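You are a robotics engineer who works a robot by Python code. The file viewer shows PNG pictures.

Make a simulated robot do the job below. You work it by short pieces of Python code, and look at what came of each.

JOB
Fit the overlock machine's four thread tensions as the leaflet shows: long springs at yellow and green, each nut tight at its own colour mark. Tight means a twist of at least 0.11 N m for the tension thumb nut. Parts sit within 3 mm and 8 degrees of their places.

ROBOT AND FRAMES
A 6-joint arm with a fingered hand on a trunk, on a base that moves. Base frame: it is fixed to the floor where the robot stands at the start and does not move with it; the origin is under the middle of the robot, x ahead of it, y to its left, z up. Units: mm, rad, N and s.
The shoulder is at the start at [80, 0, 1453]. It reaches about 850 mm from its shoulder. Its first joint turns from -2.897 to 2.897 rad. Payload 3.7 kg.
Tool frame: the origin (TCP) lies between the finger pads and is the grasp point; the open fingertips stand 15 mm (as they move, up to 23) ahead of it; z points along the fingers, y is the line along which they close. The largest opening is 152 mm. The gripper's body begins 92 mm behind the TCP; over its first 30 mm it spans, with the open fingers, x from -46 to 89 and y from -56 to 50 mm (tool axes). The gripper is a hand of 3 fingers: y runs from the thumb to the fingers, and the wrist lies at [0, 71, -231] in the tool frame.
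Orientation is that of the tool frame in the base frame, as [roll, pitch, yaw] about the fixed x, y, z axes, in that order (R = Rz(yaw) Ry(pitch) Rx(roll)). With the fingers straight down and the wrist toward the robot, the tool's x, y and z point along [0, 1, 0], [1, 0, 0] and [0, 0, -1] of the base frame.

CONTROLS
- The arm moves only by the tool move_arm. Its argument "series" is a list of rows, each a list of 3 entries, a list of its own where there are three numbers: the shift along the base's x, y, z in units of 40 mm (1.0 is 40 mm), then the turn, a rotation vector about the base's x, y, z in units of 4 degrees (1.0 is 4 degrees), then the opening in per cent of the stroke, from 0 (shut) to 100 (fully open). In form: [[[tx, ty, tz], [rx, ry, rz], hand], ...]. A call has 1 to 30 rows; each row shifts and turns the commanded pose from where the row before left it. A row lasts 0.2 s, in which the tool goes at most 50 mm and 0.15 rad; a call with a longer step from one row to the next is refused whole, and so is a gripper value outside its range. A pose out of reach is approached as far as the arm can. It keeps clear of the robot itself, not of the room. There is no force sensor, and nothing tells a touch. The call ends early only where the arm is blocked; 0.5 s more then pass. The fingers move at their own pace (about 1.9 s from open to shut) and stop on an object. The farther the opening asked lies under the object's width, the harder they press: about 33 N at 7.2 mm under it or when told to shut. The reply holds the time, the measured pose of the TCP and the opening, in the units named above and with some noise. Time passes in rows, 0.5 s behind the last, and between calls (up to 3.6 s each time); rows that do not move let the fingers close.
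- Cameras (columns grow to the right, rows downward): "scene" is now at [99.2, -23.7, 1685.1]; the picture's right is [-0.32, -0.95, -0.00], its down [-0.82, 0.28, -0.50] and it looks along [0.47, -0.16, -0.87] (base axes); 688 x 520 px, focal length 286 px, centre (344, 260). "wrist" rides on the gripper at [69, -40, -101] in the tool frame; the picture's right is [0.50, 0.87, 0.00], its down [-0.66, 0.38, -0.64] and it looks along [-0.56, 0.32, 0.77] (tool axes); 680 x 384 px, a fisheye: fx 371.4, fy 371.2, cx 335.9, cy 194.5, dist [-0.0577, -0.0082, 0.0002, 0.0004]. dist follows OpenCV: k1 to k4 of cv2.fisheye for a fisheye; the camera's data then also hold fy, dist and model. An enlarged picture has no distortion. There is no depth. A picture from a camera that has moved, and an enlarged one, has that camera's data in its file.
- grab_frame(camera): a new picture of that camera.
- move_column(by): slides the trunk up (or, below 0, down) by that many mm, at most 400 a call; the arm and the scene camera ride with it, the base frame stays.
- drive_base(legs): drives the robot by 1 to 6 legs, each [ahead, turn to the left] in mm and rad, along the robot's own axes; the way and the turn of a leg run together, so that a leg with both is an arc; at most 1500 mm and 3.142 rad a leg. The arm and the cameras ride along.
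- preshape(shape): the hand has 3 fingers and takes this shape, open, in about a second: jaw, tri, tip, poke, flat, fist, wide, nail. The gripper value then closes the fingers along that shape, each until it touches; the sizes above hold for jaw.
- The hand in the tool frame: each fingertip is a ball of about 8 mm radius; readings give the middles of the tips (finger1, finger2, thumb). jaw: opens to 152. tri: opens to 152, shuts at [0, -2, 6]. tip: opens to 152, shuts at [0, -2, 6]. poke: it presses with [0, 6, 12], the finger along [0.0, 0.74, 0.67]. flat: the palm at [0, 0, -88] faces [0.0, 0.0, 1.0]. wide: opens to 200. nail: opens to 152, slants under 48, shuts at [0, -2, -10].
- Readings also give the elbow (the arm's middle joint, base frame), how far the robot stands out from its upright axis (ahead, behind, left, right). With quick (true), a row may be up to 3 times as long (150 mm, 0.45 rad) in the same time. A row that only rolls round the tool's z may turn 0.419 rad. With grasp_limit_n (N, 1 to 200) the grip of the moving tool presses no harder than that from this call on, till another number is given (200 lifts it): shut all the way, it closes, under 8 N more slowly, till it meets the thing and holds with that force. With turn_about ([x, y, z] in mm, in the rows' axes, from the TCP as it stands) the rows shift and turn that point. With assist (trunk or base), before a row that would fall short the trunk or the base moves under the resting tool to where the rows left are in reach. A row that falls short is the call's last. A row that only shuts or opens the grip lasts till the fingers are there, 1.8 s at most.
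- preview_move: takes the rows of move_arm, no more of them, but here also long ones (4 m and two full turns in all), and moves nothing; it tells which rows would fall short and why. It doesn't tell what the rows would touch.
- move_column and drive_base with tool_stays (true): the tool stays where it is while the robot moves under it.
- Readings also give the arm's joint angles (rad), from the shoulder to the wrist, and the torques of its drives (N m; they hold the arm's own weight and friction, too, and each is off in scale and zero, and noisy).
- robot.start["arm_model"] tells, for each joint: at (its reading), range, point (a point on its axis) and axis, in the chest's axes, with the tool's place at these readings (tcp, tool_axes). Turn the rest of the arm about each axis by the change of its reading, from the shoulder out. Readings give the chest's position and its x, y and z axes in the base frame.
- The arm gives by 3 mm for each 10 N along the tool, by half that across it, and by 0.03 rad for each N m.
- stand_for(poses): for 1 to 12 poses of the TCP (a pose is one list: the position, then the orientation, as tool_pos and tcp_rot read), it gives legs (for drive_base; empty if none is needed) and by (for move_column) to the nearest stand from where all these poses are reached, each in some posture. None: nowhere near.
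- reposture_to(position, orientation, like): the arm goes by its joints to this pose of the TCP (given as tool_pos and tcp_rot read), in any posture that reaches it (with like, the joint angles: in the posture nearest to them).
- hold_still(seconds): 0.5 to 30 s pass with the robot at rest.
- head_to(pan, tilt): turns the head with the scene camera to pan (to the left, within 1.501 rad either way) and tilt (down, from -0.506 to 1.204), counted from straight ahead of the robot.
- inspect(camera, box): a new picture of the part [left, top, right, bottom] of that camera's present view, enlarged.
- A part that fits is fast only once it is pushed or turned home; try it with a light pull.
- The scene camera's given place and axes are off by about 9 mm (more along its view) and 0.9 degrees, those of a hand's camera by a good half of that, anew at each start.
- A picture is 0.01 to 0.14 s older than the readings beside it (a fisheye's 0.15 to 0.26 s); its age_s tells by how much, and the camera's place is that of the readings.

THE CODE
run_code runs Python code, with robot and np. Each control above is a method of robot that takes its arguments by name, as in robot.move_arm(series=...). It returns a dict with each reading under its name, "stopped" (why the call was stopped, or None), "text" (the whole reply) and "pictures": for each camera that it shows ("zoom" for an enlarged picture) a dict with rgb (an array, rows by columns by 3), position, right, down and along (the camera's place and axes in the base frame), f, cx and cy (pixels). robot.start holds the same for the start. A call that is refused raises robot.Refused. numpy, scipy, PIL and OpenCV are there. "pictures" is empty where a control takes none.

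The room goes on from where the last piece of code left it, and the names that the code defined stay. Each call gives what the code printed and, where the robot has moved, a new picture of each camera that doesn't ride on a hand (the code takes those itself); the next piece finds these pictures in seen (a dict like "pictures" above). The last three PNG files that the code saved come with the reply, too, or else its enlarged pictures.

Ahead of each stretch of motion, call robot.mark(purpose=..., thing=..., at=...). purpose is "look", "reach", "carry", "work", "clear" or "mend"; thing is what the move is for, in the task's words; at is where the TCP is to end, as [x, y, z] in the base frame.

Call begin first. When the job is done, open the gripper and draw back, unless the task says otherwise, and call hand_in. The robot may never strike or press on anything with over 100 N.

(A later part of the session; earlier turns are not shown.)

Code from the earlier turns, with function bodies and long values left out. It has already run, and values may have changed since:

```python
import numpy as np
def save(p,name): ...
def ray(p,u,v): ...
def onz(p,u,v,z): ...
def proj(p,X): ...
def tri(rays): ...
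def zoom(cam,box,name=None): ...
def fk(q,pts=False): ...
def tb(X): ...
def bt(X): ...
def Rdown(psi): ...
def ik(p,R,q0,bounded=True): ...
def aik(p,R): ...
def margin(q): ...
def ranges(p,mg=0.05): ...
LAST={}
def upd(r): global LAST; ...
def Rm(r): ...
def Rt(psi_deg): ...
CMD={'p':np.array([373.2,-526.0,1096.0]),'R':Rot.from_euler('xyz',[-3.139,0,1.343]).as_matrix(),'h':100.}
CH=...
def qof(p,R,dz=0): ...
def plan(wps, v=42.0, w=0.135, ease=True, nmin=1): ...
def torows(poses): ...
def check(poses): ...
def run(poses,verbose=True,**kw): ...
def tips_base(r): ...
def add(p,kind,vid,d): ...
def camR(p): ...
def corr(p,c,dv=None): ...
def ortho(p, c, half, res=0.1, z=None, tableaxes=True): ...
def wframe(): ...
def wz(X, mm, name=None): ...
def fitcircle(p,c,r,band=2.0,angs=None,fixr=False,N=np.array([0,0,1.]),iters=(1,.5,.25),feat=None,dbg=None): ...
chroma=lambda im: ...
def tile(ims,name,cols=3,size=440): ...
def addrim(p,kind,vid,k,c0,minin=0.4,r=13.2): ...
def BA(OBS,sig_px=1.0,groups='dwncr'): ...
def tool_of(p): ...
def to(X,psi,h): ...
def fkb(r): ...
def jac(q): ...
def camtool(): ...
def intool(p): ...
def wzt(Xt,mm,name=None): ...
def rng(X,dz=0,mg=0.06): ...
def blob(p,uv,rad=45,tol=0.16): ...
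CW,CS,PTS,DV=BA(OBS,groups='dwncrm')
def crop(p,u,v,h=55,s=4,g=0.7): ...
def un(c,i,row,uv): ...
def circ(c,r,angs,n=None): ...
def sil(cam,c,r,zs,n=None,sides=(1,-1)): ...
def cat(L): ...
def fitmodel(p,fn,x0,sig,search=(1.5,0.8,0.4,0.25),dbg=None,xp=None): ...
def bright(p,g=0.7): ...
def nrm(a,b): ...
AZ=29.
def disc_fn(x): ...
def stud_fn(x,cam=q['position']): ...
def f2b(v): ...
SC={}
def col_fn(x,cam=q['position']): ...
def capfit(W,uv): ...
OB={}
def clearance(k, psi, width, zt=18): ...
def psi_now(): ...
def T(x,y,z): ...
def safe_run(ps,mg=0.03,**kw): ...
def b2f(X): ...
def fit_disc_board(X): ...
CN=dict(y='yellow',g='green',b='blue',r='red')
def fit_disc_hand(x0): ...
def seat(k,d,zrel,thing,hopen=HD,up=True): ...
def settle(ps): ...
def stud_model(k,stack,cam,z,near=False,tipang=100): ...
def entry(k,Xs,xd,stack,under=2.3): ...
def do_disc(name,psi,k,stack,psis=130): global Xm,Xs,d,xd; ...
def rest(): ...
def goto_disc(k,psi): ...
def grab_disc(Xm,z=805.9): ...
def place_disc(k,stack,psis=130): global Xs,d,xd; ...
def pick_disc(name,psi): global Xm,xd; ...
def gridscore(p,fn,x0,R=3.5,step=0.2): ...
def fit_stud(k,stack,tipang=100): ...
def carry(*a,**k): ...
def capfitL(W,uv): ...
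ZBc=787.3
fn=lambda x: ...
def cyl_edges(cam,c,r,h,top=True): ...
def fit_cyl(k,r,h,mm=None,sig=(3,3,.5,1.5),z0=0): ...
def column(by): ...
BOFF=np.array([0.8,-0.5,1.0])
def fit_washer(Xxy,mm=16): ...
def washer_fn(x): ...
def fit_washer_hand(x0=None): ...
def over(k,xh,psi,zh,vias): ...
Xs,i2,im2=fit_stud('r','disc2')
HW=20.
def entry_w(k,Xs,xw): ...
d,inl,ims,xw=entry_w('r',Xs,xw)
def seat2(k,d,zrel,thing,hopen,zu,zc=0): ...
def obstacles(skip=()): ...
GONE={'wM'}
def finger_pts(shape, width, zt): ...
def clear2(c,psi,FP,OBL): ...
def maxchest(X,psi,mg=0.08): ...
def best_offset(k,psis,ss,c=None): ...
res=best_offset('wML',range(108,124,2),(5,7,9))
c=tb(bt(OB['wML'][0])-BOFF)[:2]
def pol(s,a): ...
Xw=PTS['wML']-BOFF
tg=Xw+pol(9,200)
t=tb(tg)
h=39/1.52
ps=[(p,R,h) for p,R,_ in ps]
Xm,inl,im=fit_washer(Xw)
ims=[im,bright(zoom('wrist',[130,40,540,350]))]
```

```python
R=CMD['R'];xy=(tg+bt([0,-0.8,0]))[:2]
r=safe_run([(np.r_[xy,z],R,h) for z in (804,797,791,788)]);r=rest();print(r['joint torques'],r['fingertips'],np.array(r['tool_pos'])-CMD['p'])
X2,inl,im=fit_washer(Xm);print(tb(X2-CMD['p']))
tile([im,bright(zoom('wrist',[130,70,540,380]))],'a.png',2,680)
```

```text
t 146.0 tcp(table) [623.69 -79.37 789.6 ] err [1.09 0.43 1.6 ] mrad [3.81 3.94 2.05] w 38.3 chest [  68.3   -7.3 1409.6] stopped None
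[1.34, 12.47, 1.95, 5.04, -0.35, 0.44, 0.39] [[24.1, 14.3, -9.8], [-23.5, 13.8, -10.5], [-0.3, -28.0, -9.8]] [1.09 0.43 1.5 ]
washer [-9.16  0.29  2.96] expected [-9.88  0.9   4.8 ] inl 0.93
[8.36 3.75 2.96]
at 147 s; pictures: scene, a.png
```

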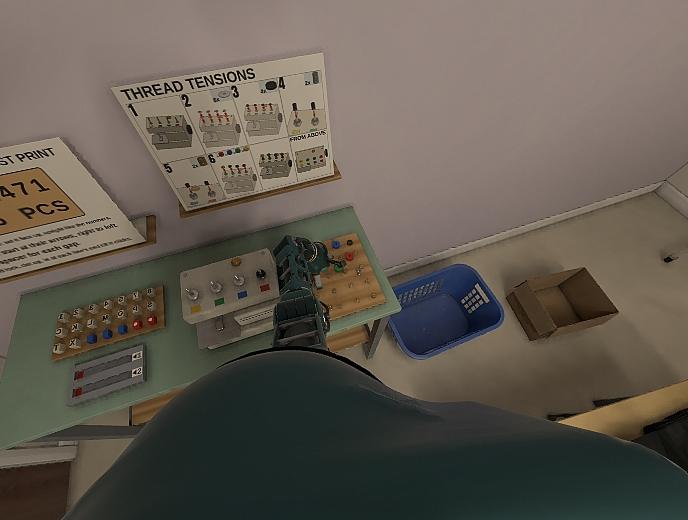

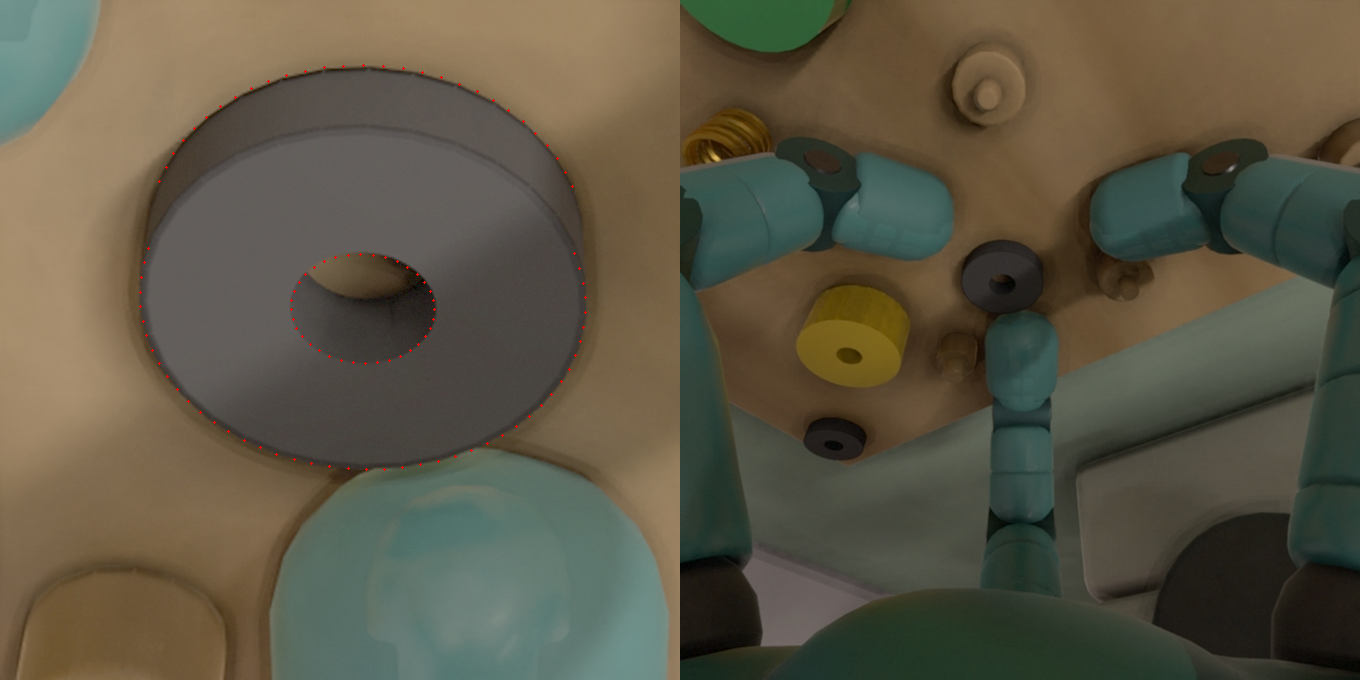

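```python
P=CMD['p']+[0,0,0.6];sh=pol(4.2,326)
r=safe_run([(P+sh*0.3,R,0),(P+sh*0.7,R,0),(P+sh,R,0)]+[(P+sh,R,0)]*3,grasp_limit_n=3.5);print(r['fingertips'])
xw,inl,im=fit_washer_hand()
tile([im,bright(zoom('wrist',[130,70,540,380]))],'a.png',2,680)
```

```text
t 148.2 tcp(table) [627.32 -82.11 789.9 ] err [1.14 0.02 1.3 ] mrad [4.26 1.99 2.06] w 18.6 chest [  68.7   -7.8 1409.5] stopped None
[[12.0, 7.4, -11.2], [-15.6, 7.9, -10.2], [0.3, -18.8, -9.5]]
in hand [-2.57  2.12  2.45] [ 1.5  -1.23] inl 0.83 w 18.6
at 148 s; pictures: scene, a.png
```

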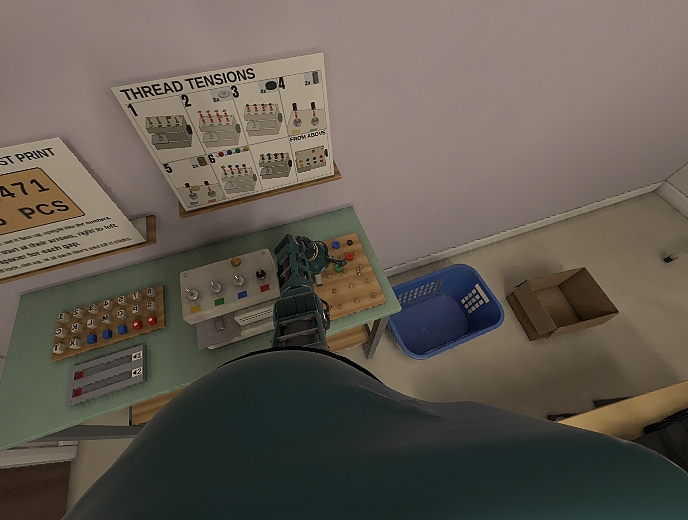

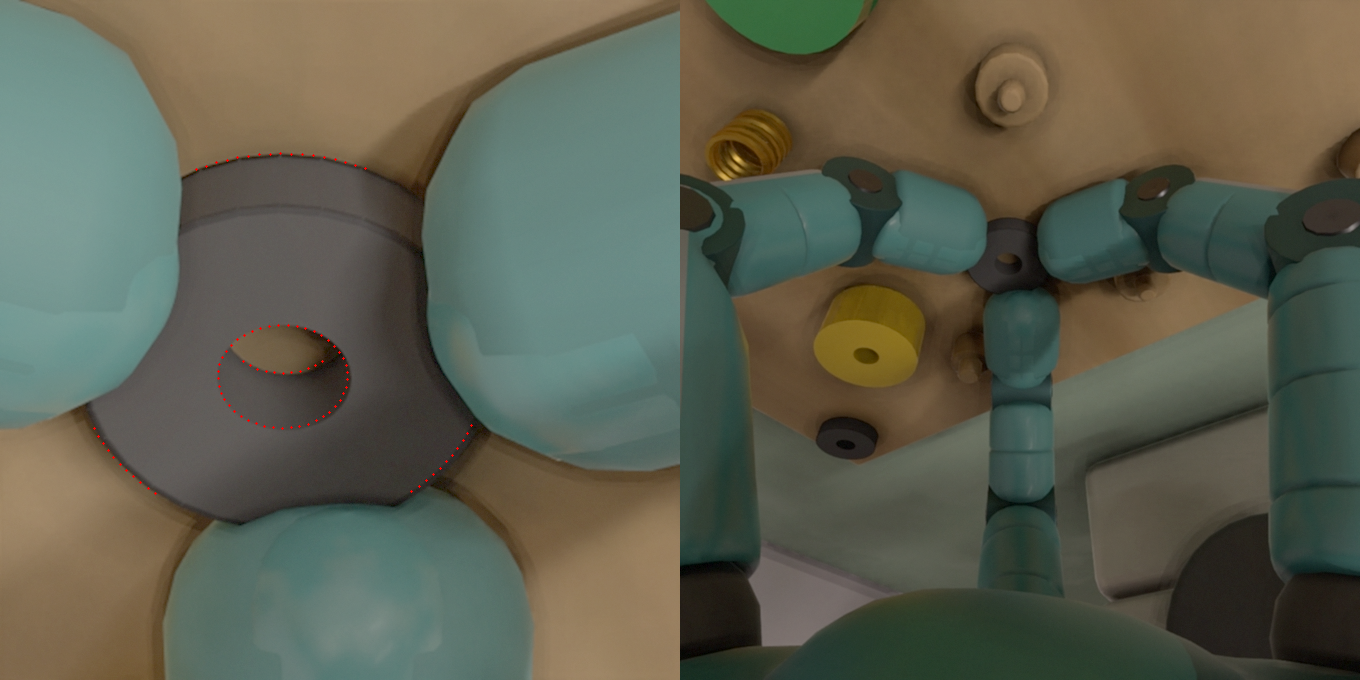

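```python
P=CMD['p'].copy()
robot.mark(purpose='carry',thing='black washer to the blue stud',at=[float(a) for a in SC['b'][:2]]+[964.])
r=safe_run([(P+[0,0,z],R,0) for z in (4,11,19,26,28)]);print(r['fingertips'])
xw,inl,im2=fit_washer_hand(xw)
tile([im,im2],'a.png',2,680)
```

```text
t 149.6 tcp(table) [628.15 -81.29 816.7 ] err [2.14 0.62 0.1 ] mrad [3.81 3.94 2.05] w 17.7 chest [  69.    -7.8 1409.5] stopped None
[[12.0, 7.4, -11.2], [-15.6, 7.9, -10.2], [0.0, -17.9, -10.1]]
in hand [-2.37  2.06  2.23] [0.37 4.26] inl 0.85 w 17.7
at 150 s; pictures: scene, a.png
```

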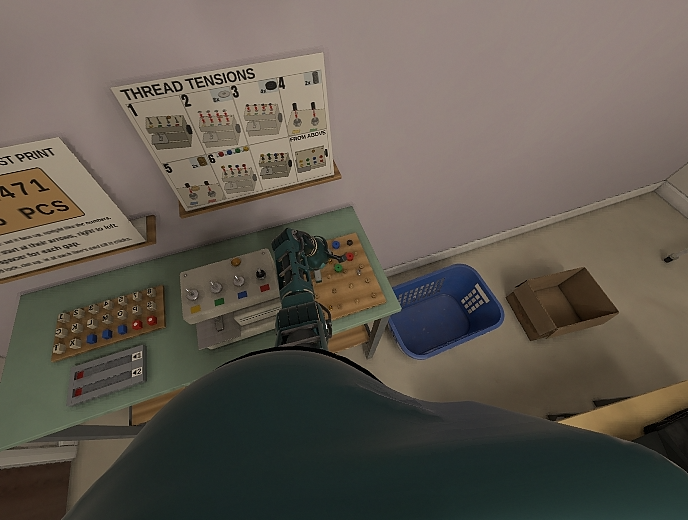

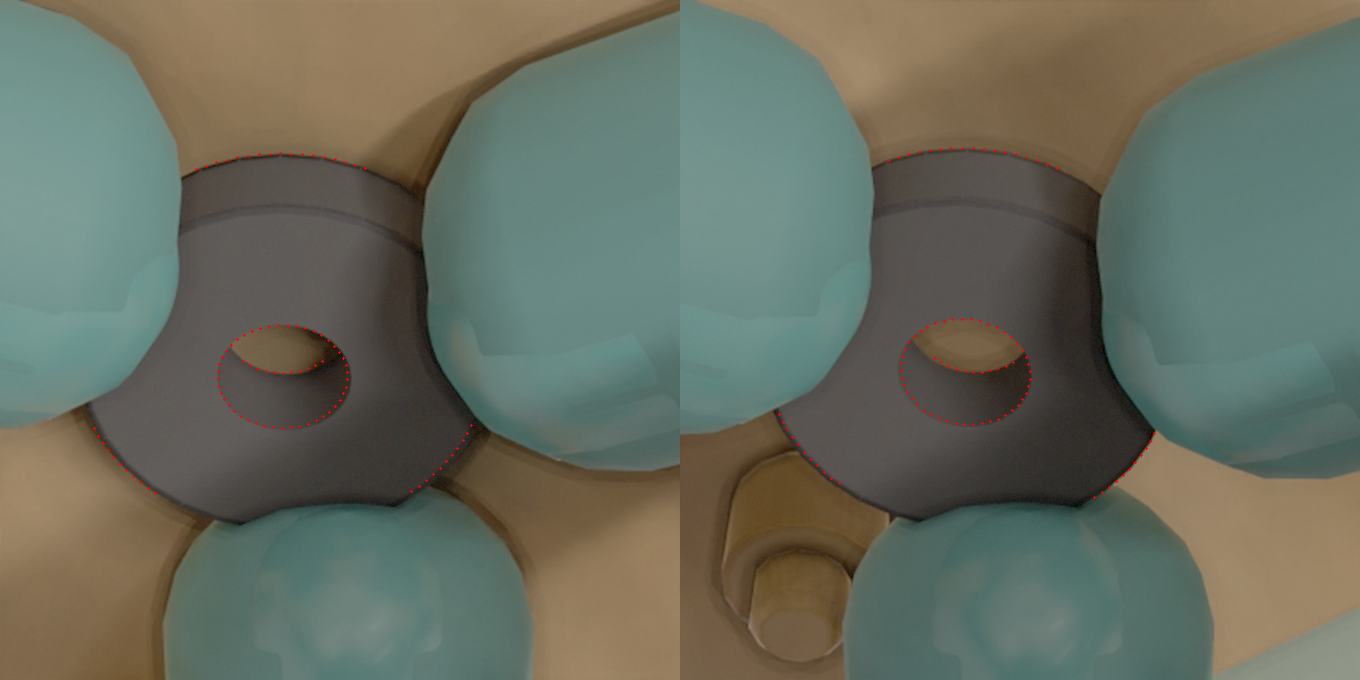

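```python
r=rest();print(r['fingertips']);xw,inl,im=fit_washer_hand(xw)
r=rest();print(r['fingertips']);xw,inl,im2=fit_washer_hand(xw)
tile([im,im2],'a.png',2,680)
```

```text
[[12.0, 7.4, -11.2], [-15.6, 7.9, -10.2], [0.0, -17.9, -10.1]]
in hand [-2.38  2.05  2.21] [0.44 4.24] inl 0.86 w 17.7
[[12.0, 7.4, -11.2], [-15.6, 7.9, -10.2], [0.0, -17.9, -10.1]]
in hand [-2.31  2.08  2.2 ] [0.55 4.52] inl 0.84 w 17.6
at 151 s; pictures: scene, a.png
```

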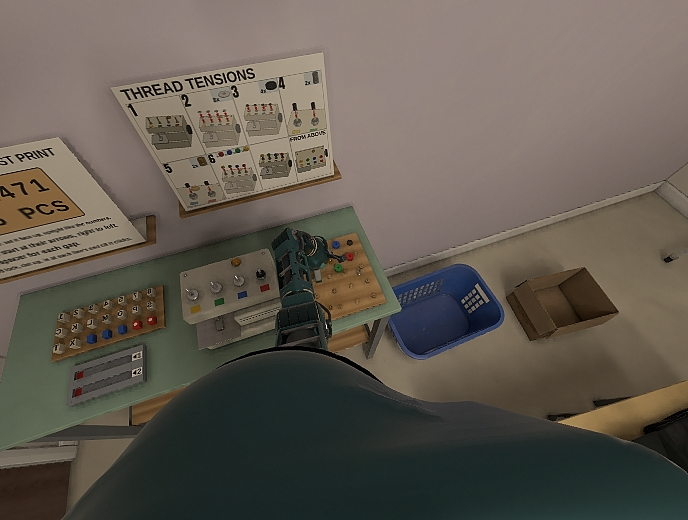

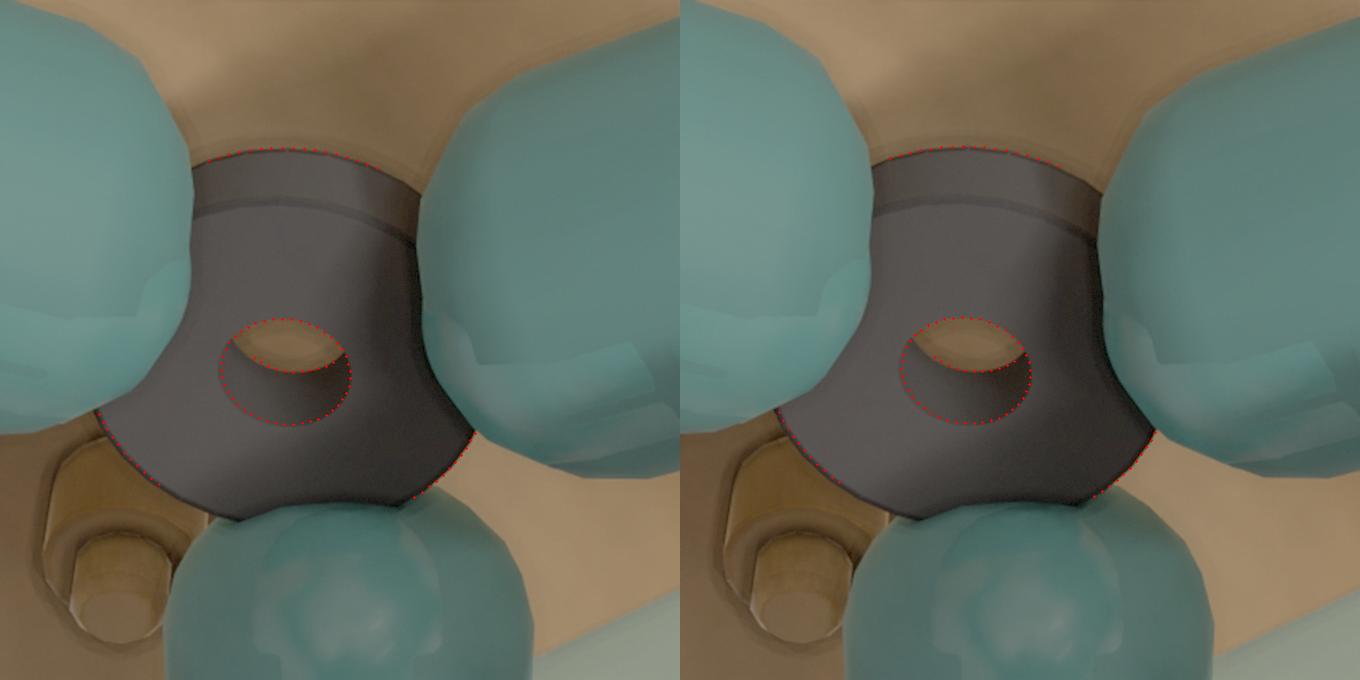

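```python
def place_washer(k,psi,vias):
    global xw,Xs,d
    ims=[]
    try:
        ps=over(k,xw,psi,SC[k][2]+27,vias);print(check(ps));safe_run(ps);rest()
        xw,i1,im1=fit_washer_hand(xw);Xs,i2,im2=fit_stud(k,'disc2');ims+=[im1,im2]
        assert i1>0.6 and i2>0.5 and np.abs(xw[3:5]).max()<0.14 and np.linalg.norm(Xs-SC[k])<3.5 and LAST['gripper_width']>14
        xm=xw.copy();xm[:2]-=xw[3:5]*3.5
        d,inl,im,xw=entry_w(k,Xs,xm);ims+=im;d=d+xw[3:5]*3;print('corr',d)
        assert inl>0.4 and np.linalg.norm(d)<1.5 and LAST['gripper_width']>14
        ims+=seat2(k,d,964.0,'black washer',HW,SC[k][2]+20)
        SC[k][:2]=(CMD['p']+f2b(xw[:3]-[xw[3]*3,xw[4]*3,0]))[:2]
    finally: tile(ims,'b.png',3,440)
place_washer('b',133,[(615,-72,910,122),(595,-45,992,129),(582,35,1014,133)])
```

```text
[0.73, 0.61, 0.48, 0.35, 0.28, 0.22, 0.18, 0.16, 0.15, 0.15]
t 153.1 tcp(table) [ 577.98  133.52 1014.1 ] err [-0.02 -0.02 -0.3 ] mrad [-0.52 -0.29 -4.65] w 16.9 chest [  69.    -7.7 1409.5] stopped None
in hand [-1.35  2.71  1.56] [5.12 3.36] inl 0.84 w 16.9
stud b [-2.56  1.51  0.    0.  ] inl 0.92 vs known [-0.06  0.62  0.  ]
in hand [-1.23  2.82  1.94] [5.15 4.43] inl 0.83 w 17.5
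entry offset [ 0.07 -0.5 ] inl 0.89
corr [ 0.34 -0.26]
t 156.8 tcp(table) [577.31 135.52 963.8 ] err [-0.09  0.7  -0.2 ] mrad [-1.51  1.44 -2.65] w 17.4 chest [  70.8   -8.8 1407.7] stopped None
t 159.2 tcp(table) [ 579.04  136.03 1007.3 ] err [ 1.71  0.8  -0.1 ] mrad [-0.51 -0.29 -2.65] w 28.9 chest [  70.4   -8.4 1408.7] stopped None
at 159 s; pictures: scene, b.png
```

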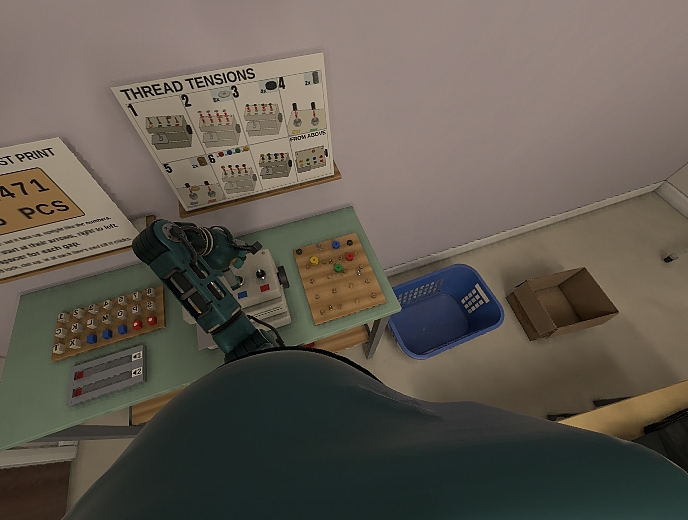

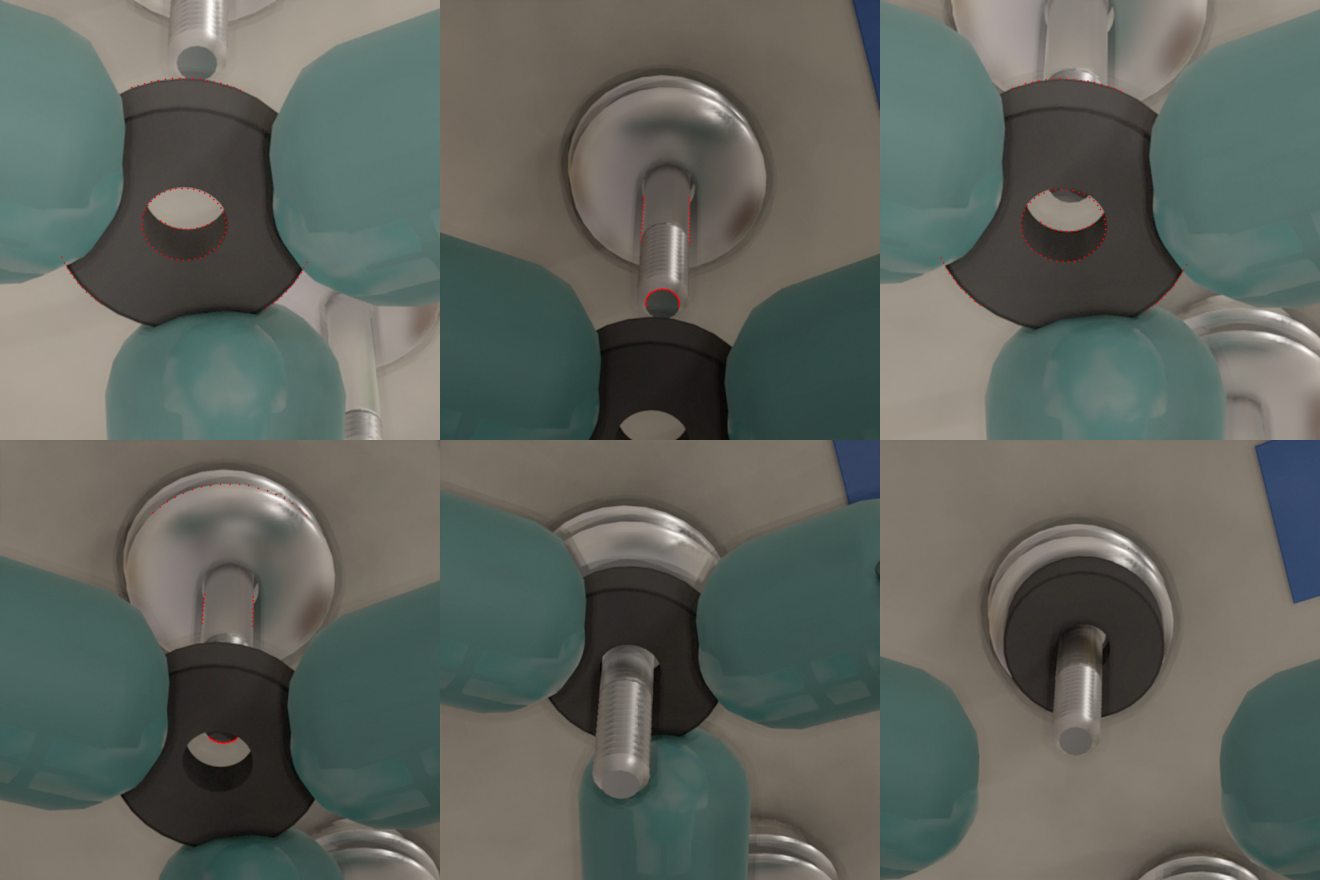

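```python
GONE|={'wML'}
Xw=PTS['wFL']-BOFF+bt([0,-0.8,0]);t=tb(Xw);h=19.5
robot.mark(purpose='reach',thing='black washer',at=[float(Xw[0]),float(Xw[1]),788.])
ps=plan([(T(600,25,1008),Rt(130),HW),(T(690,-35,985),Rt(123),HW),(T(t[0],t[1],955),Rt(120),HW)],v=46);print(check(ps));safe_run(ps)
column(-152);rest();print(LAST['fingertips'],LAST['gripper_width'])
Xm,inl,im=fit_washer(Xw);print(Xm-Xw)
tile([im,bright(zoom('wrist',[130,40,540,350]))],'a.png',2,680)
```

```text
[0.18, 0.21, 0.26, 0.35, 0.46, 0.54, 0.29]
t 161.2 tcp(table) [729.63 -44.97 956.3 ] err [0.26 2.2  1.3 ] mrad [4.87 6.69 0.23] w 28.9 chest [  70.3   -8.3 1408.7] stopped None
column -152 travel -152.0 tool dz -152.7 err [0.86 1.2  0.6 ] chest [  70.5   -8.3 1255.8] None
[[20.4, 11.4, -10.1], [-20.5, 12.2, -9.2], [-0.1, -22.7, -10.6]] 28.9
washer [ -1.4    0.09 -10.74] expected [  0.    0.  -10.2] inl 0.71
[ 1.37  0.32 -0.98]
at 164 s; pictures: scene, a.png
```

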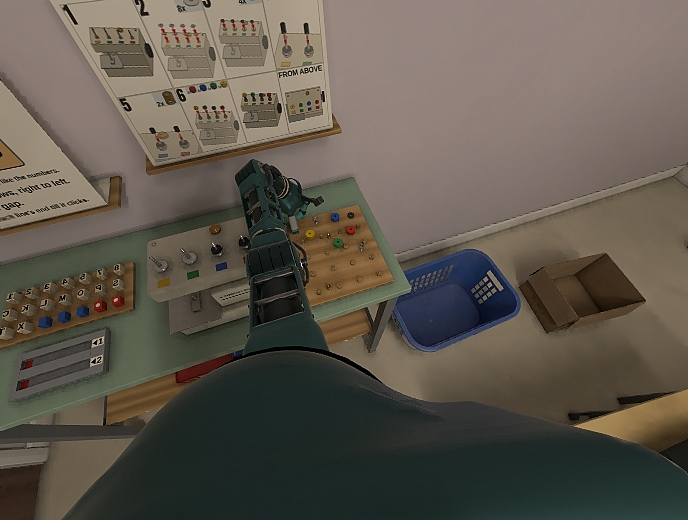

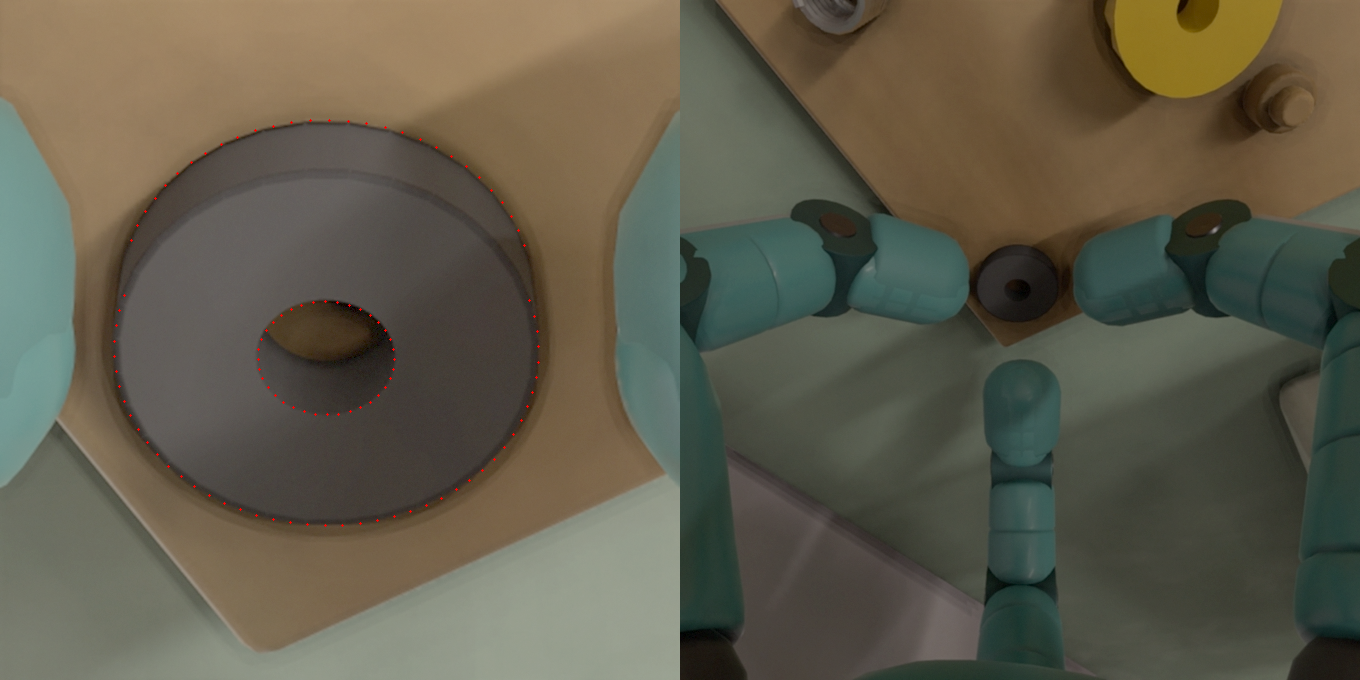

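```python
def grab_washer(Xm,k,lift=(4,11,19,24)):
    global xw
    R=CMD['R'];h=CMD['h'];xy=(Xm-f2b([-0.3,-0.3,0]))[:2];zg=Xm[2]-3.7
    r=safe_run([(np.r_[xy,z],R,h) for z in (zg+8,zg+2.5,zg,zg)]+[(np.r_[xy,zg+.2],R,0)]*4,grasp_limit_n=3.5,mg=-0.03);print(r['fingertips'])
    xw,inl,im=fit_washer_hand();ims=[im]
    try:
        assert inl>0.6 and xw[2]>1.5 and 15<LAST['gripper_width']<22 and np.linalg.norm(xw[:2])<2.5
        P=CMD['p'].copy();robot.mark(purpose='carry',thing='black washer to the %s stud'%CN[k],at=[float(a) for a in SC[k][:2]]+[964.])
        r=safe_run([(P+[0,0,z],R,0) for z in lift],mg=-0.03);xw,inl,im=fit_washer_hand(xw);ims.append(im)
        assert inl>0.6 and xw[2]>0.8 and 15<LAST['gripper_width']<22 and np.abs(xw[3:5]).max()<0.1
    finally: tile(ims,'a.png',2,500)
grab_washer(Xm,'g')
column(152)
place_washer('g',135,[(690,-35,1000,125),(610,40,1021,133)])
```

```text
t 166.0 tcp(table) [730.88 -45.5  790.7 ] err [0.2  1.46 1.94] mrad [2.86 2.95 0.24] w 17.8 chest [  70.4   -8.2 1255.8] stopped None
[[14.5, 7.8, -10.3], [-15.2, 8.2, -10.9], [0.6, -17.1, -10.7]]
in hand [-0.72 -0.73  2.44] [0.23 1.85] inl 0.78 w 17.8
t 167.2 tcp(table) [731.32 -45.6  813.4 ] err [0.6  1.26 0.64] mrad [2.86 2.95 0.24] w 16.9 chest [  70.6   -8.4 1255.8] stopped None
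in hand [-0.31 -0.22  2.57] [1.08 1.9 ] inl 0.99 w 16.9
column 152 travel 152.0 tool dz 151.4 err [-1.7   0.56  0.04] chest [  69.4   -7.3 1407.3] None
[0.53, 0.42, 0.33, 0.25, 0.21, 0.18, 0.15, 0.14, 0.13, 0.13]
t 172.2 tcp(table) [ 578.24  194.82 1021.5 ] err [-0.47  1.94  0.1 ] mrad [ 1.68  2.21 -0.56] w 0.1 chest [  69.5   -7.1 1407.3] stopped None
in hand [-0.93  2.67  2.46] [ 3.57 10.34] inl 0.38 w 0.1
stud g [-0.82  0.81  0.    0.  ] inl 0.86 vs known [ 0.97 -0.6   0.  ]
Traceback (most recent call last):
  File "code71", line 15, in <module>
    place_washer('g',135,[(690,-35,1000,125),(610,40,1021,133)])
    ~~~~~~~~~~~~^^^^^^^^^^^^^^^^^^^^^^^^^^^^^^^^^^^^^^^^^^^^^^^^
  File "code69", line 8, in place_washer
    assert i1>0.6 and i2>0.5 and np.abs(xw[3:5]).max()<0.14 and np.linalg.norm(Xs-SC[k])<3.5 and LAST['gripper_width']>14
           ^^^^^^^^^^^^^^^^^^^^^^^^^^^^^^^^^^^^^^^^^^^^^^^^^^^^^^^^^^^^^^^^^^^^^^^^^^^^^^^^^^^^^^^^^^^^^^^^^^^^^^^^^^^^^^
AssertionError
at 173 s; pictures: scene, a.png, b.png
```

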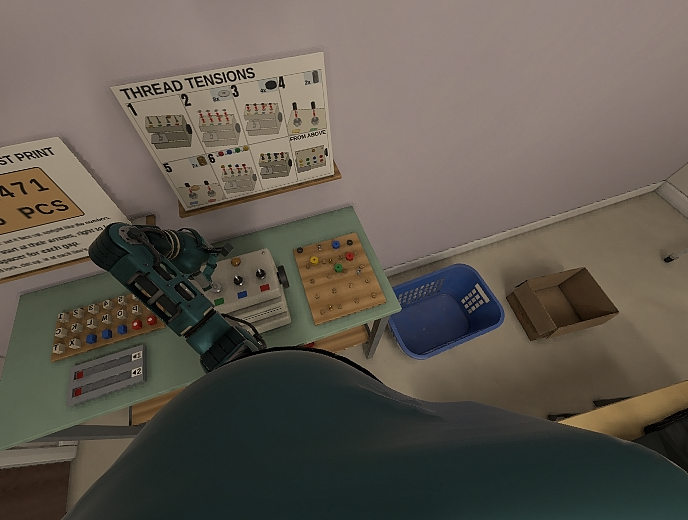

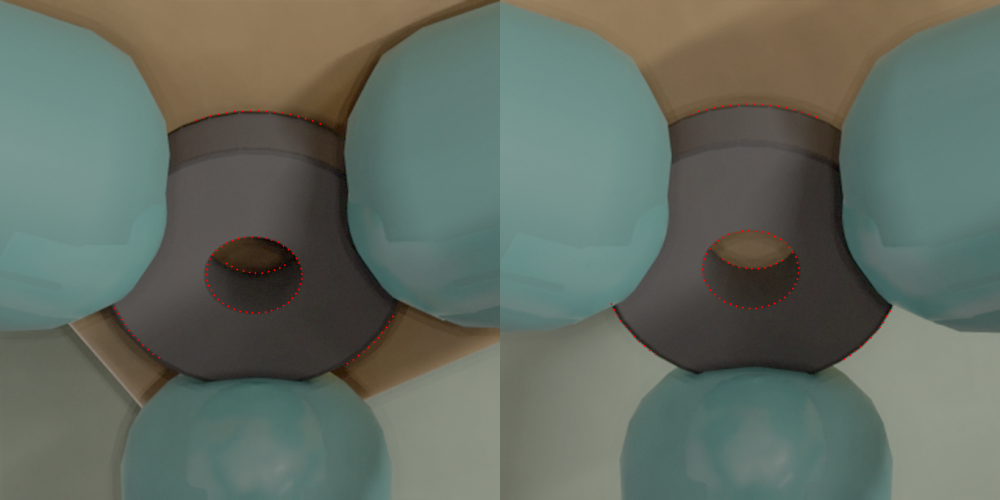

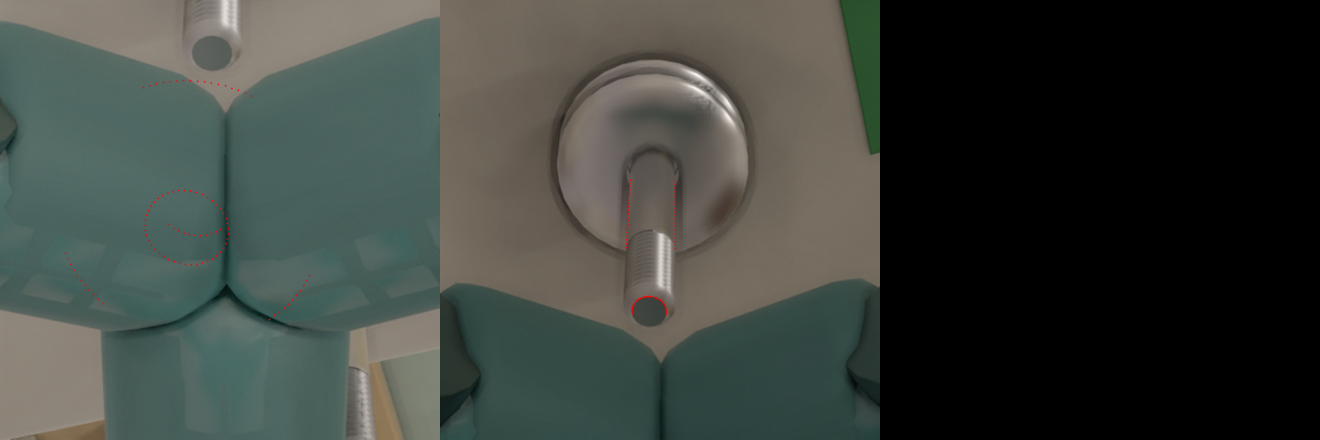

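```python
S=robot.grab_frame(camera='scene')['pictures']['scene'];SA=zoom('scene',[280,222,380,298],'a.png');SB=zoom('scene',[285,235,325,265],'b.png')
q=corr(SA,CS)
for k in ['wFL','wFR','ny','nb','sA','bA']:print(k,proj(q,PTS[k]),proj(corr(SB,CS),PTS[k]))
```

```text
wFL [132.44 199.31] [249.27 278.09]
wFR [479.07 138.04] [1059.84  134.82]
ny [236.28 257.47] [492.07 414.07]
nb [385.24 148.86] [840.41 160.1 ]
sA [270.38 160.82] [571.83 188.08]
bA [347.57 262.13] [752.33 424.99]
at 173 s; pictures: a.png, b.png
```

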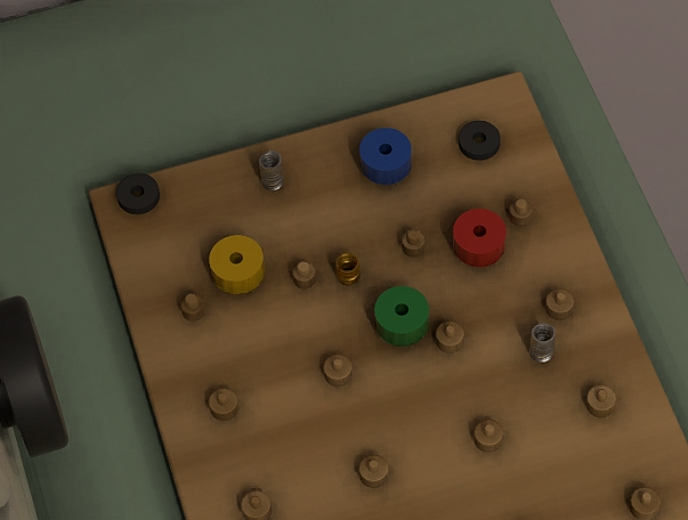

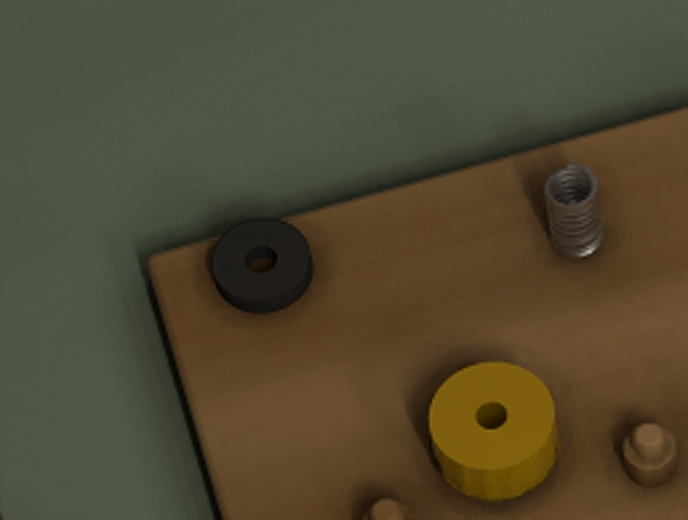

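```python
q=corr(SB,CS);d=onz(q,261,258,PTS['wFL'][2])-onz(q,*(np.array([491,415])-[492.07,414.07]+[249.27,278.09]),PTS['wFL'][2]);print(tb(d))
Xw=Xm+d*[1,1,0];print(tb(Xw))
def rngc(X,cz,mg=0.05):
    ok=[a for a in range(0,205,2) if margin(qof(bt(X),Rt(a),cz-CH['p'][2]))>mg and qof(bt(X),Rt(a),cz-CH['p'][2])[6]<0];return (ok[0],ok[-1]) if ok else None
cW=tb(PTS['wFR']-BOFF)
for cz in (1250,1200,1150,1120,1090):
    print(cz,{k:rngc((*tb(bt(OB[k][0])-BOFF)[:2],z),cz) for k,z in [('wFR',788),('p23',812),('p22',812),('p21',812),('p20',812),('r24',812),('r23',812),('r14',812)]},'wFL',rngc((*tb(Xw)[:2],788),cz))
FP=finger_pts('nail',29,2.7+1.5)
for k in ['p20','p21','p23','p13','r24','r23']:
    c=tb(bt(OB[k][0])-BOFF)[:2];OBL=obstacles([k,'wFL','wFR']);print(k,[(p,round(clear2(c,p,FP,OBL)[0])) for p in range(80,160,10)])
c=tb(Xw)[:2];OBL=obstacles(['wFL']);FP=finger_pts('nail',29,2.7);print([(p,round(clear2(c,p,FP,OBL)[0])) for p in range(100,160,10)])
```

```text
[ 4.48 -3.97 -0.  ]
[735.62 -50.52 792.26]
1250 {'wFR': (122, 148), 'p23': (38, 140), 'p22': (60, 146), 'p21': (72, 152), 'p20': (82, 160), 'r24': (58, 138), 'r23': (70, 144), 'r14': (62, 132)} wFL (116, 166)
1200 {'wFR': (102, 148), 'p23': (60, 140), 'p22': (74, 146), 'p21': (86, 152), 'p20': (96, 158), 'r24': (70, 136), 'r23': (84, 142), 'r14': (76, 130)} wFL (102, 164)
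1150 {'wFR': (90, 146), 'p23': (72, 138), 'p22': (86, 144), 'p21': (100, 150), 'p20': (110, 156), 'r24': (84, 134), 'r23': (100, 140), 'r14': (96, 128)} wFL (90, 162)
1120 {'wFR': (86, 146), 'p23': (80, 138), 'p22': (96, 142), 'p21': (110, 148), 'p20': (122, 154), 'r24': (96, 132), 'r23': (116, 138), 'r14': (116, 126)} wFL (86, 162)
1090 {'wFR': (82, 146), 'p23': (90, 136), 'p22': (106, 142), 'p21': (124, 146), 'p20': (142, 152), 'r24': (112, 130), 'r23': None, 'r14': None} wFL (82, 162)
p20 [(80, 2), (90, 3), (100, 2), (110, 2), (120, 2), (130, 2), (140, 5), (150, 3)]
p21 [(80, -3), (90, -9), (100, -11), (110, -11), (120, -11), (130, -11), (140, -4), (150, -2)]
p23 [(80, -8), (90, -8), (100, -8), (110, -8), (120, 1), (130, 2), (140, 2), (150, 3)]
p13 [(80, -10), (90, -7), (100, -3), (110, 1), (120, 2), (130, -2), (140, -6), (150, -10)]
r24 [(80, -6), (90, -6), (100, -5), (110, -1), (120, 2), (130, 2), (140, 2), (150, 3)]
r23 [(80, 2), (90, 3), (100, 2), (110, 1), (120, -5), (130, -4), (140, -5), (150, 0)]
[(100, 10), (110, 16), (120, 13), (130, 5), (140, 1), (150, 2)]
at 173 s; pictures: none, as the robot has not moved
```

```python
t=tb(Xw)
robot.mark(purpose='mend',thing='black washer that slipped',at=[float(Xw[0]),float(Xw[1]),788.])
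ps=plan([(T(605,30,1012),Rt(131),HW),(T(692,-38,985),Rt(127),HW),(T(t[0],t[1],948),Rt(125),HW)],v=46);ps=[(p,R,HW) for p,R,_ in ps];print(check(ps));safe_run(ps)
column(-147);rest();print(LAST['fingertips'],LAST['gripper_width'])
Xm,inl,im=fit_washer(Xw);print(Xm-Xw,tb(Xm))
tile([im,bright(zoom('wrist',[130,40,540,350]))],'a.png',2,680)
```

```text
[0.14, 0.16, 0.2, 0.23, 0.31, 0.41, 0.53, 0.48, 0.24]
t 175.0 tcp(table) [732.93 -49.84 950.2 ] err [-2.46  1.28  2.2 ] mrad [  0.57 -13.78   2.95] w 29.0 chest [  66.3   -5.9 1408.1] stopped None
column -147 travel -147.0 tool dz -149.1 err [-0.76  0.88  0.1 ] chest [  69.7   -7.1 1264.4] None
[[19.8, 11.8, -9.9], [-20.1, 11.3, -10.0], [0.0, -24.5, -9.7]] 29.0
washer [-0.34 -0.32 -8.41] expected [ 0.   0.  -8.2] inl 0.89
[0.2  0.42 0.33] [735.72 -50.06 792.59]
at 178 s; pictures: scene, a.png
```

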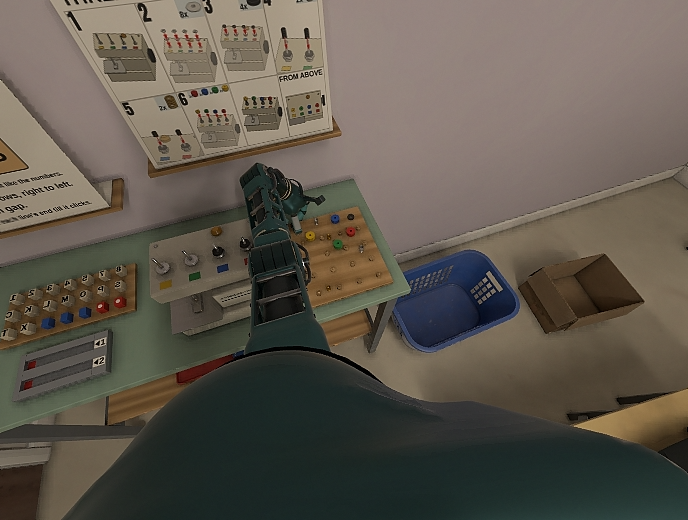

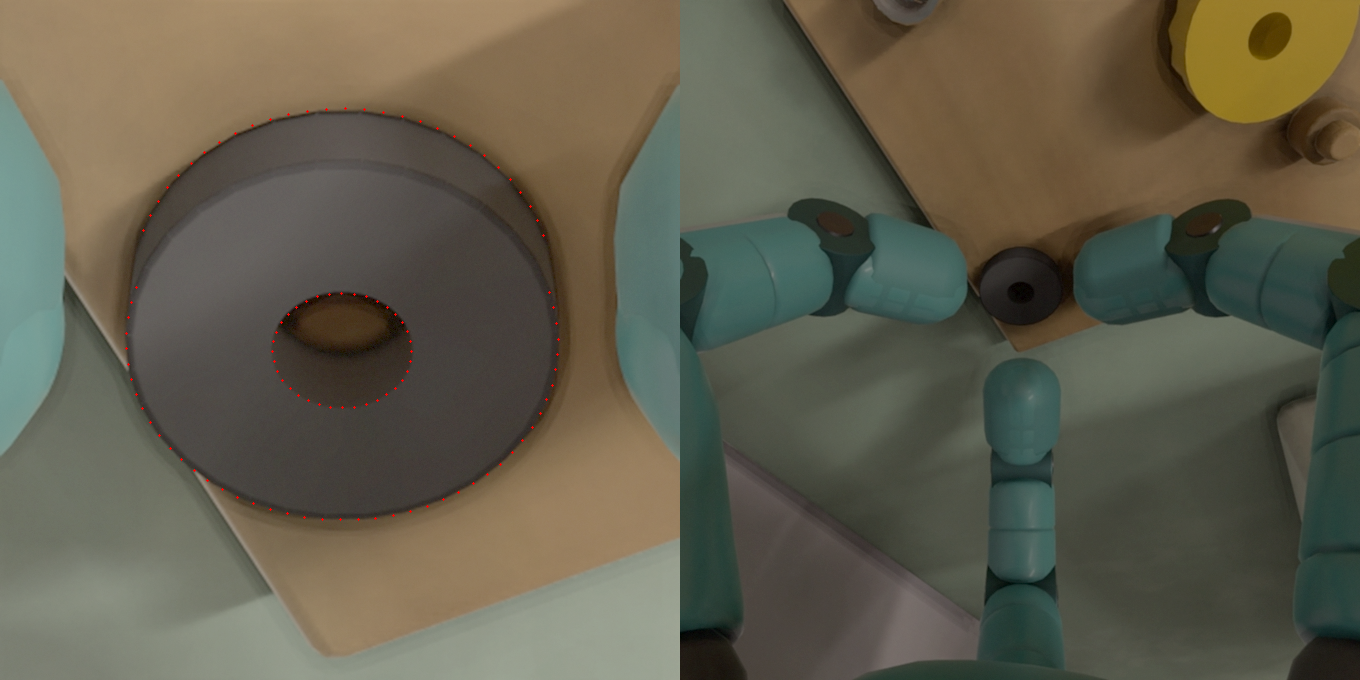

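```python
def nail_grab(Xm,lim=3.0):
    global xw
    R=CMD['R'];h=CMD['h'];xy=(Xm-f2b([-0.3,-0.3,0]))[:2];zg=Xm[2]-4.1
    r=safe_run([(np.r_[xy,z],R,h) for z in (zg+6,zg+2,zg,zg)]+[(np.r_[xy,zg],R,0)]*3,grasp_limit_n=lim,mg=-0.06);print(r['fingertips'])
    xw,inl,im=fit_washer_hand();return inl,im
def fit_peg(k):
    X=bt(OB[k][0])-BOFF+bt([0,-0.7,0]);x0=b2f(np.r_[X[:2],ZBc]);p=wzt((x0+[0,0,6])*[1,-1,-1],16);im=bright(p,0.55);q=intool(p);cam=q['position']
    fn=lambda x:cat([circ([x[0],x[1],x0[2]],7,AZ+np.arange(-80,81,6)),circ([x[0],x[1],x0[2]+7.5],6.8,AZ+np.arange(-70,71,6)),sil(cam,np.array([x[0],x[1],x0[2]]),7,np.arange(1,7.1,1))])
    x,inl=fitmodel(q,fn,gridscore(q,fn,x0[:2],R=2.5),[3,3],search=(.7,.4,.25),dbg=im);print('peg',x,'expected',x0,round(inl,2));return CMD['p']+f2b([x[0],x[1],x0[2]]),inl,im
inl,im=nail_grab(Xm);ims=[im]
try:
    assert inl>0.6 and xw[2]>1.5 and 15<LAST['gripper_width']<22 and np.linalg.norm(xw[:2])<3
    Xp=bt(OB['p20'][0])-BOFF+bt([0,-0.7,0]);tg=np.r_[(Xp-f2b([xw[0],xw[1],0]))[:2],ZBc+26];P=CMD['p'].copy();R=CMD['R']
    robot.mark(purpose='mend',thing='black washer onto a peg, to grip it at mid height',at=[float(tg[0]),float(tg[1]),798.])
    ps=[(P+[0,0,6],R,0),(P+[0,0,14],R,0)]+[(np.r_[(P+f*(tg-P))[:2],z],R,0) for f,z in ((.04,810),(.2,815),(.5,815),(.8,815),(.96,814),(1,813.3),(1,813.2))]
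    safe_run(ps,mg=-0.06);xw,inl,im=fit_washer_hand(xw);ims.append(im);Xp,i2,im=fit_peg('p20');ims.append(im)
finally: tile(ims,'a.png',3,460)
```

```text
t 179.8 tcp(table) [734.51 -49.57 788.7 ] err [-0.89  1.14  0.21] mrad [ 1.29 -1.64  3.98] w 18.6 chest [  69.5   -6.9 1264.4] stopped None
[[15.1, 9.2, -11.1], [-15.5, 7.5, -9.7], [0.2, -16.6, -10.4]]
in hand [-0.04 -1.18  2.41] [1.97 0.68] inl 0.89 w 18.6
t 182.1 tcp(table) [602.72 -61.4  813.9 ] err [-1.06  1.45  0.7 ] mrad [0.55 0.22 3.98] w 18.9 chest [  69.8   -7.1 1264.4] stopped None
in hand [-0.1  -0.54  3.1 ] [1.2  2.44] inl 0.92 w 18.9
peg [-1.58 -1.58] expected [ -0.04  -1.18 -25.9 ] 0.88
at 182 s; pictures: scene, a.png
```

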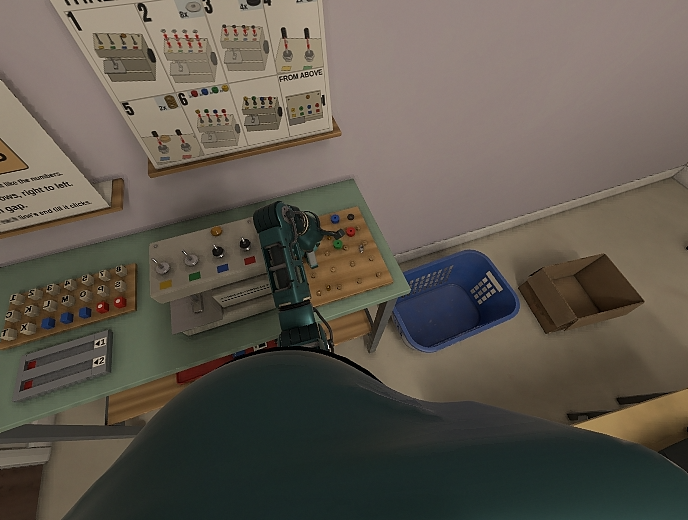

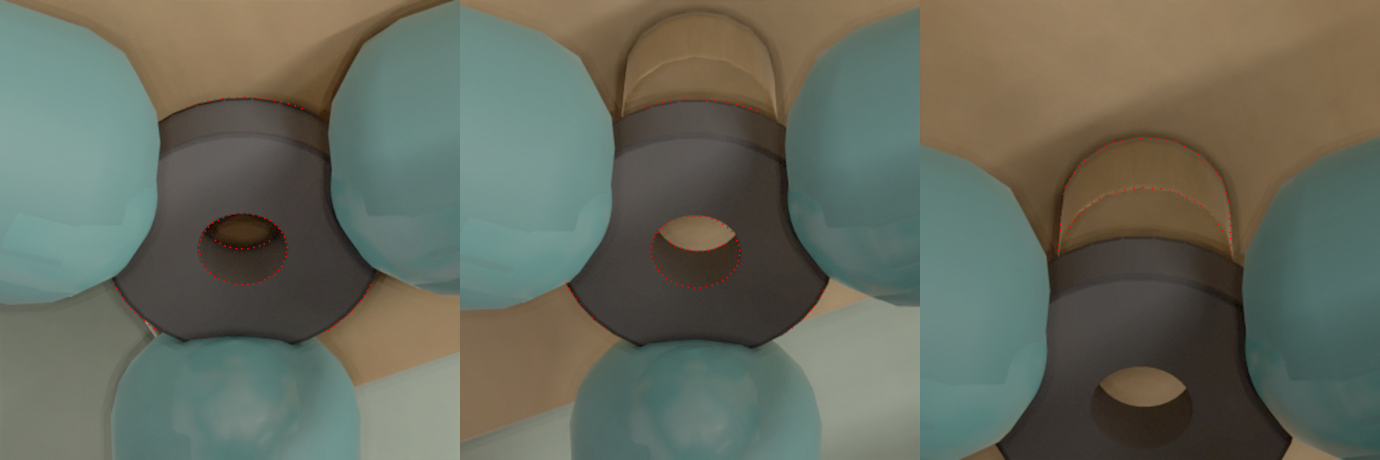

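```python
def washer_fn_hi(x):
    c=x[:3];n=nrm(x[3],x[4])
    return cat([circ(c-n*.2,11,np.r_[np.arange(132,172,3),np.arange(248,288,3)],n),circ(c,3.5,np.arange(0,360,8),n),circ(c-n*5.0,11,AZ+np.arange(-24,25,3),n)])
WZ=2.4
def fit_washer_hand(x0=None,free=False):
    wframe();p=wzt([0,0,2-WZ],18);im=bright(p,0.5);q=intool(p);x0=[-.4,-.5,WZ,0,0] if x0 is None else x0;fn=washer_fn_hi if free else washer_fn
    x,inl=fitmodel(q,fn,gridscore(q,fn,np.array(x0,float),R=2),[3,3,0.3,.15,.15],search=(1.2,.6,.3,.25),dbg=im,xp=[-.4,-.5,WZ,0,0]);print('in hand',x[:3],x[3:5]*57.3,'inl',round(inl,2),'w',LAST['gripper_width']);return x,inl,im
def regrip_on_peg(Xp,xw):
    global WZ
    R=CMD['R'];xy=(Xp-f2b([xw[0]-.2,xw[1]-.1,0]))[:2];xy2=(Xp-f2b([-.3,-.3,0]))[:2]
    r=safe_run([(np.r_[xy,z],R,0) for z in (807,803,800.5,798.3)],mg=-0.03);wframe();a=bright(wzt([0,0,-1],20),.5)
    r=safe_run([(np.r_[xy,798.3],R,18)]*2+[(np.r_[xy2,z],R,18) for z in (794,791,790.9)],mg=-0.03)
    X2,inl,b=fit_washer(np.r_[Xp[:2],0]) if False else (None,None,None)
    wframe();x0=b2f(np.r_[Xp[:2],ZBc+12.8]);p=wzt(x0*[1,-1,-1],18);b=bright(p,.5);q=intool(p)
    fn=lambda x:cat([circ(x[:3],11,AZ+np.arange(70,291,5)),circ(x[:3],3.55,np.arange(0,360,10)),circ(x[:3]-[0,0,5.3],11,AZ+np.arange(-70,71,5))])
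    x,inl=fitmodel(q,fn,gridscore(q,fn,x0),[3,3,1],search=(.8,.4,.25),dbg=b);print('on peg',x,'expected',x0,inl)
    return x,inl,[a,b]
x,inl,ims=regrip_on_peg(Xp,xw);tile(ims,'a.png',2,680)
```

```text
t 183.4 tcp(table) [603.08 -59.87 799.2 ] err [-1.2  1.5  0.9] mrad [2.41 0.97 3.98] w 18.9 chest [  69.8   -7.1 1264.4] stopped None
t 185.2 tcp(table) [604.16 -60.54 791.8 ] err [-0.18  0.28  0.9 ] mrad [2.41 0.97 3.98] w 26.8 chest [  69.8   -7.1 1264.4] stopped None
on peg [ 0.07 -0.85  7.95] expected [-0.3 -0.3  9.2] 0.8636363636363636
at 185 s; pictures: scene, a.png
```

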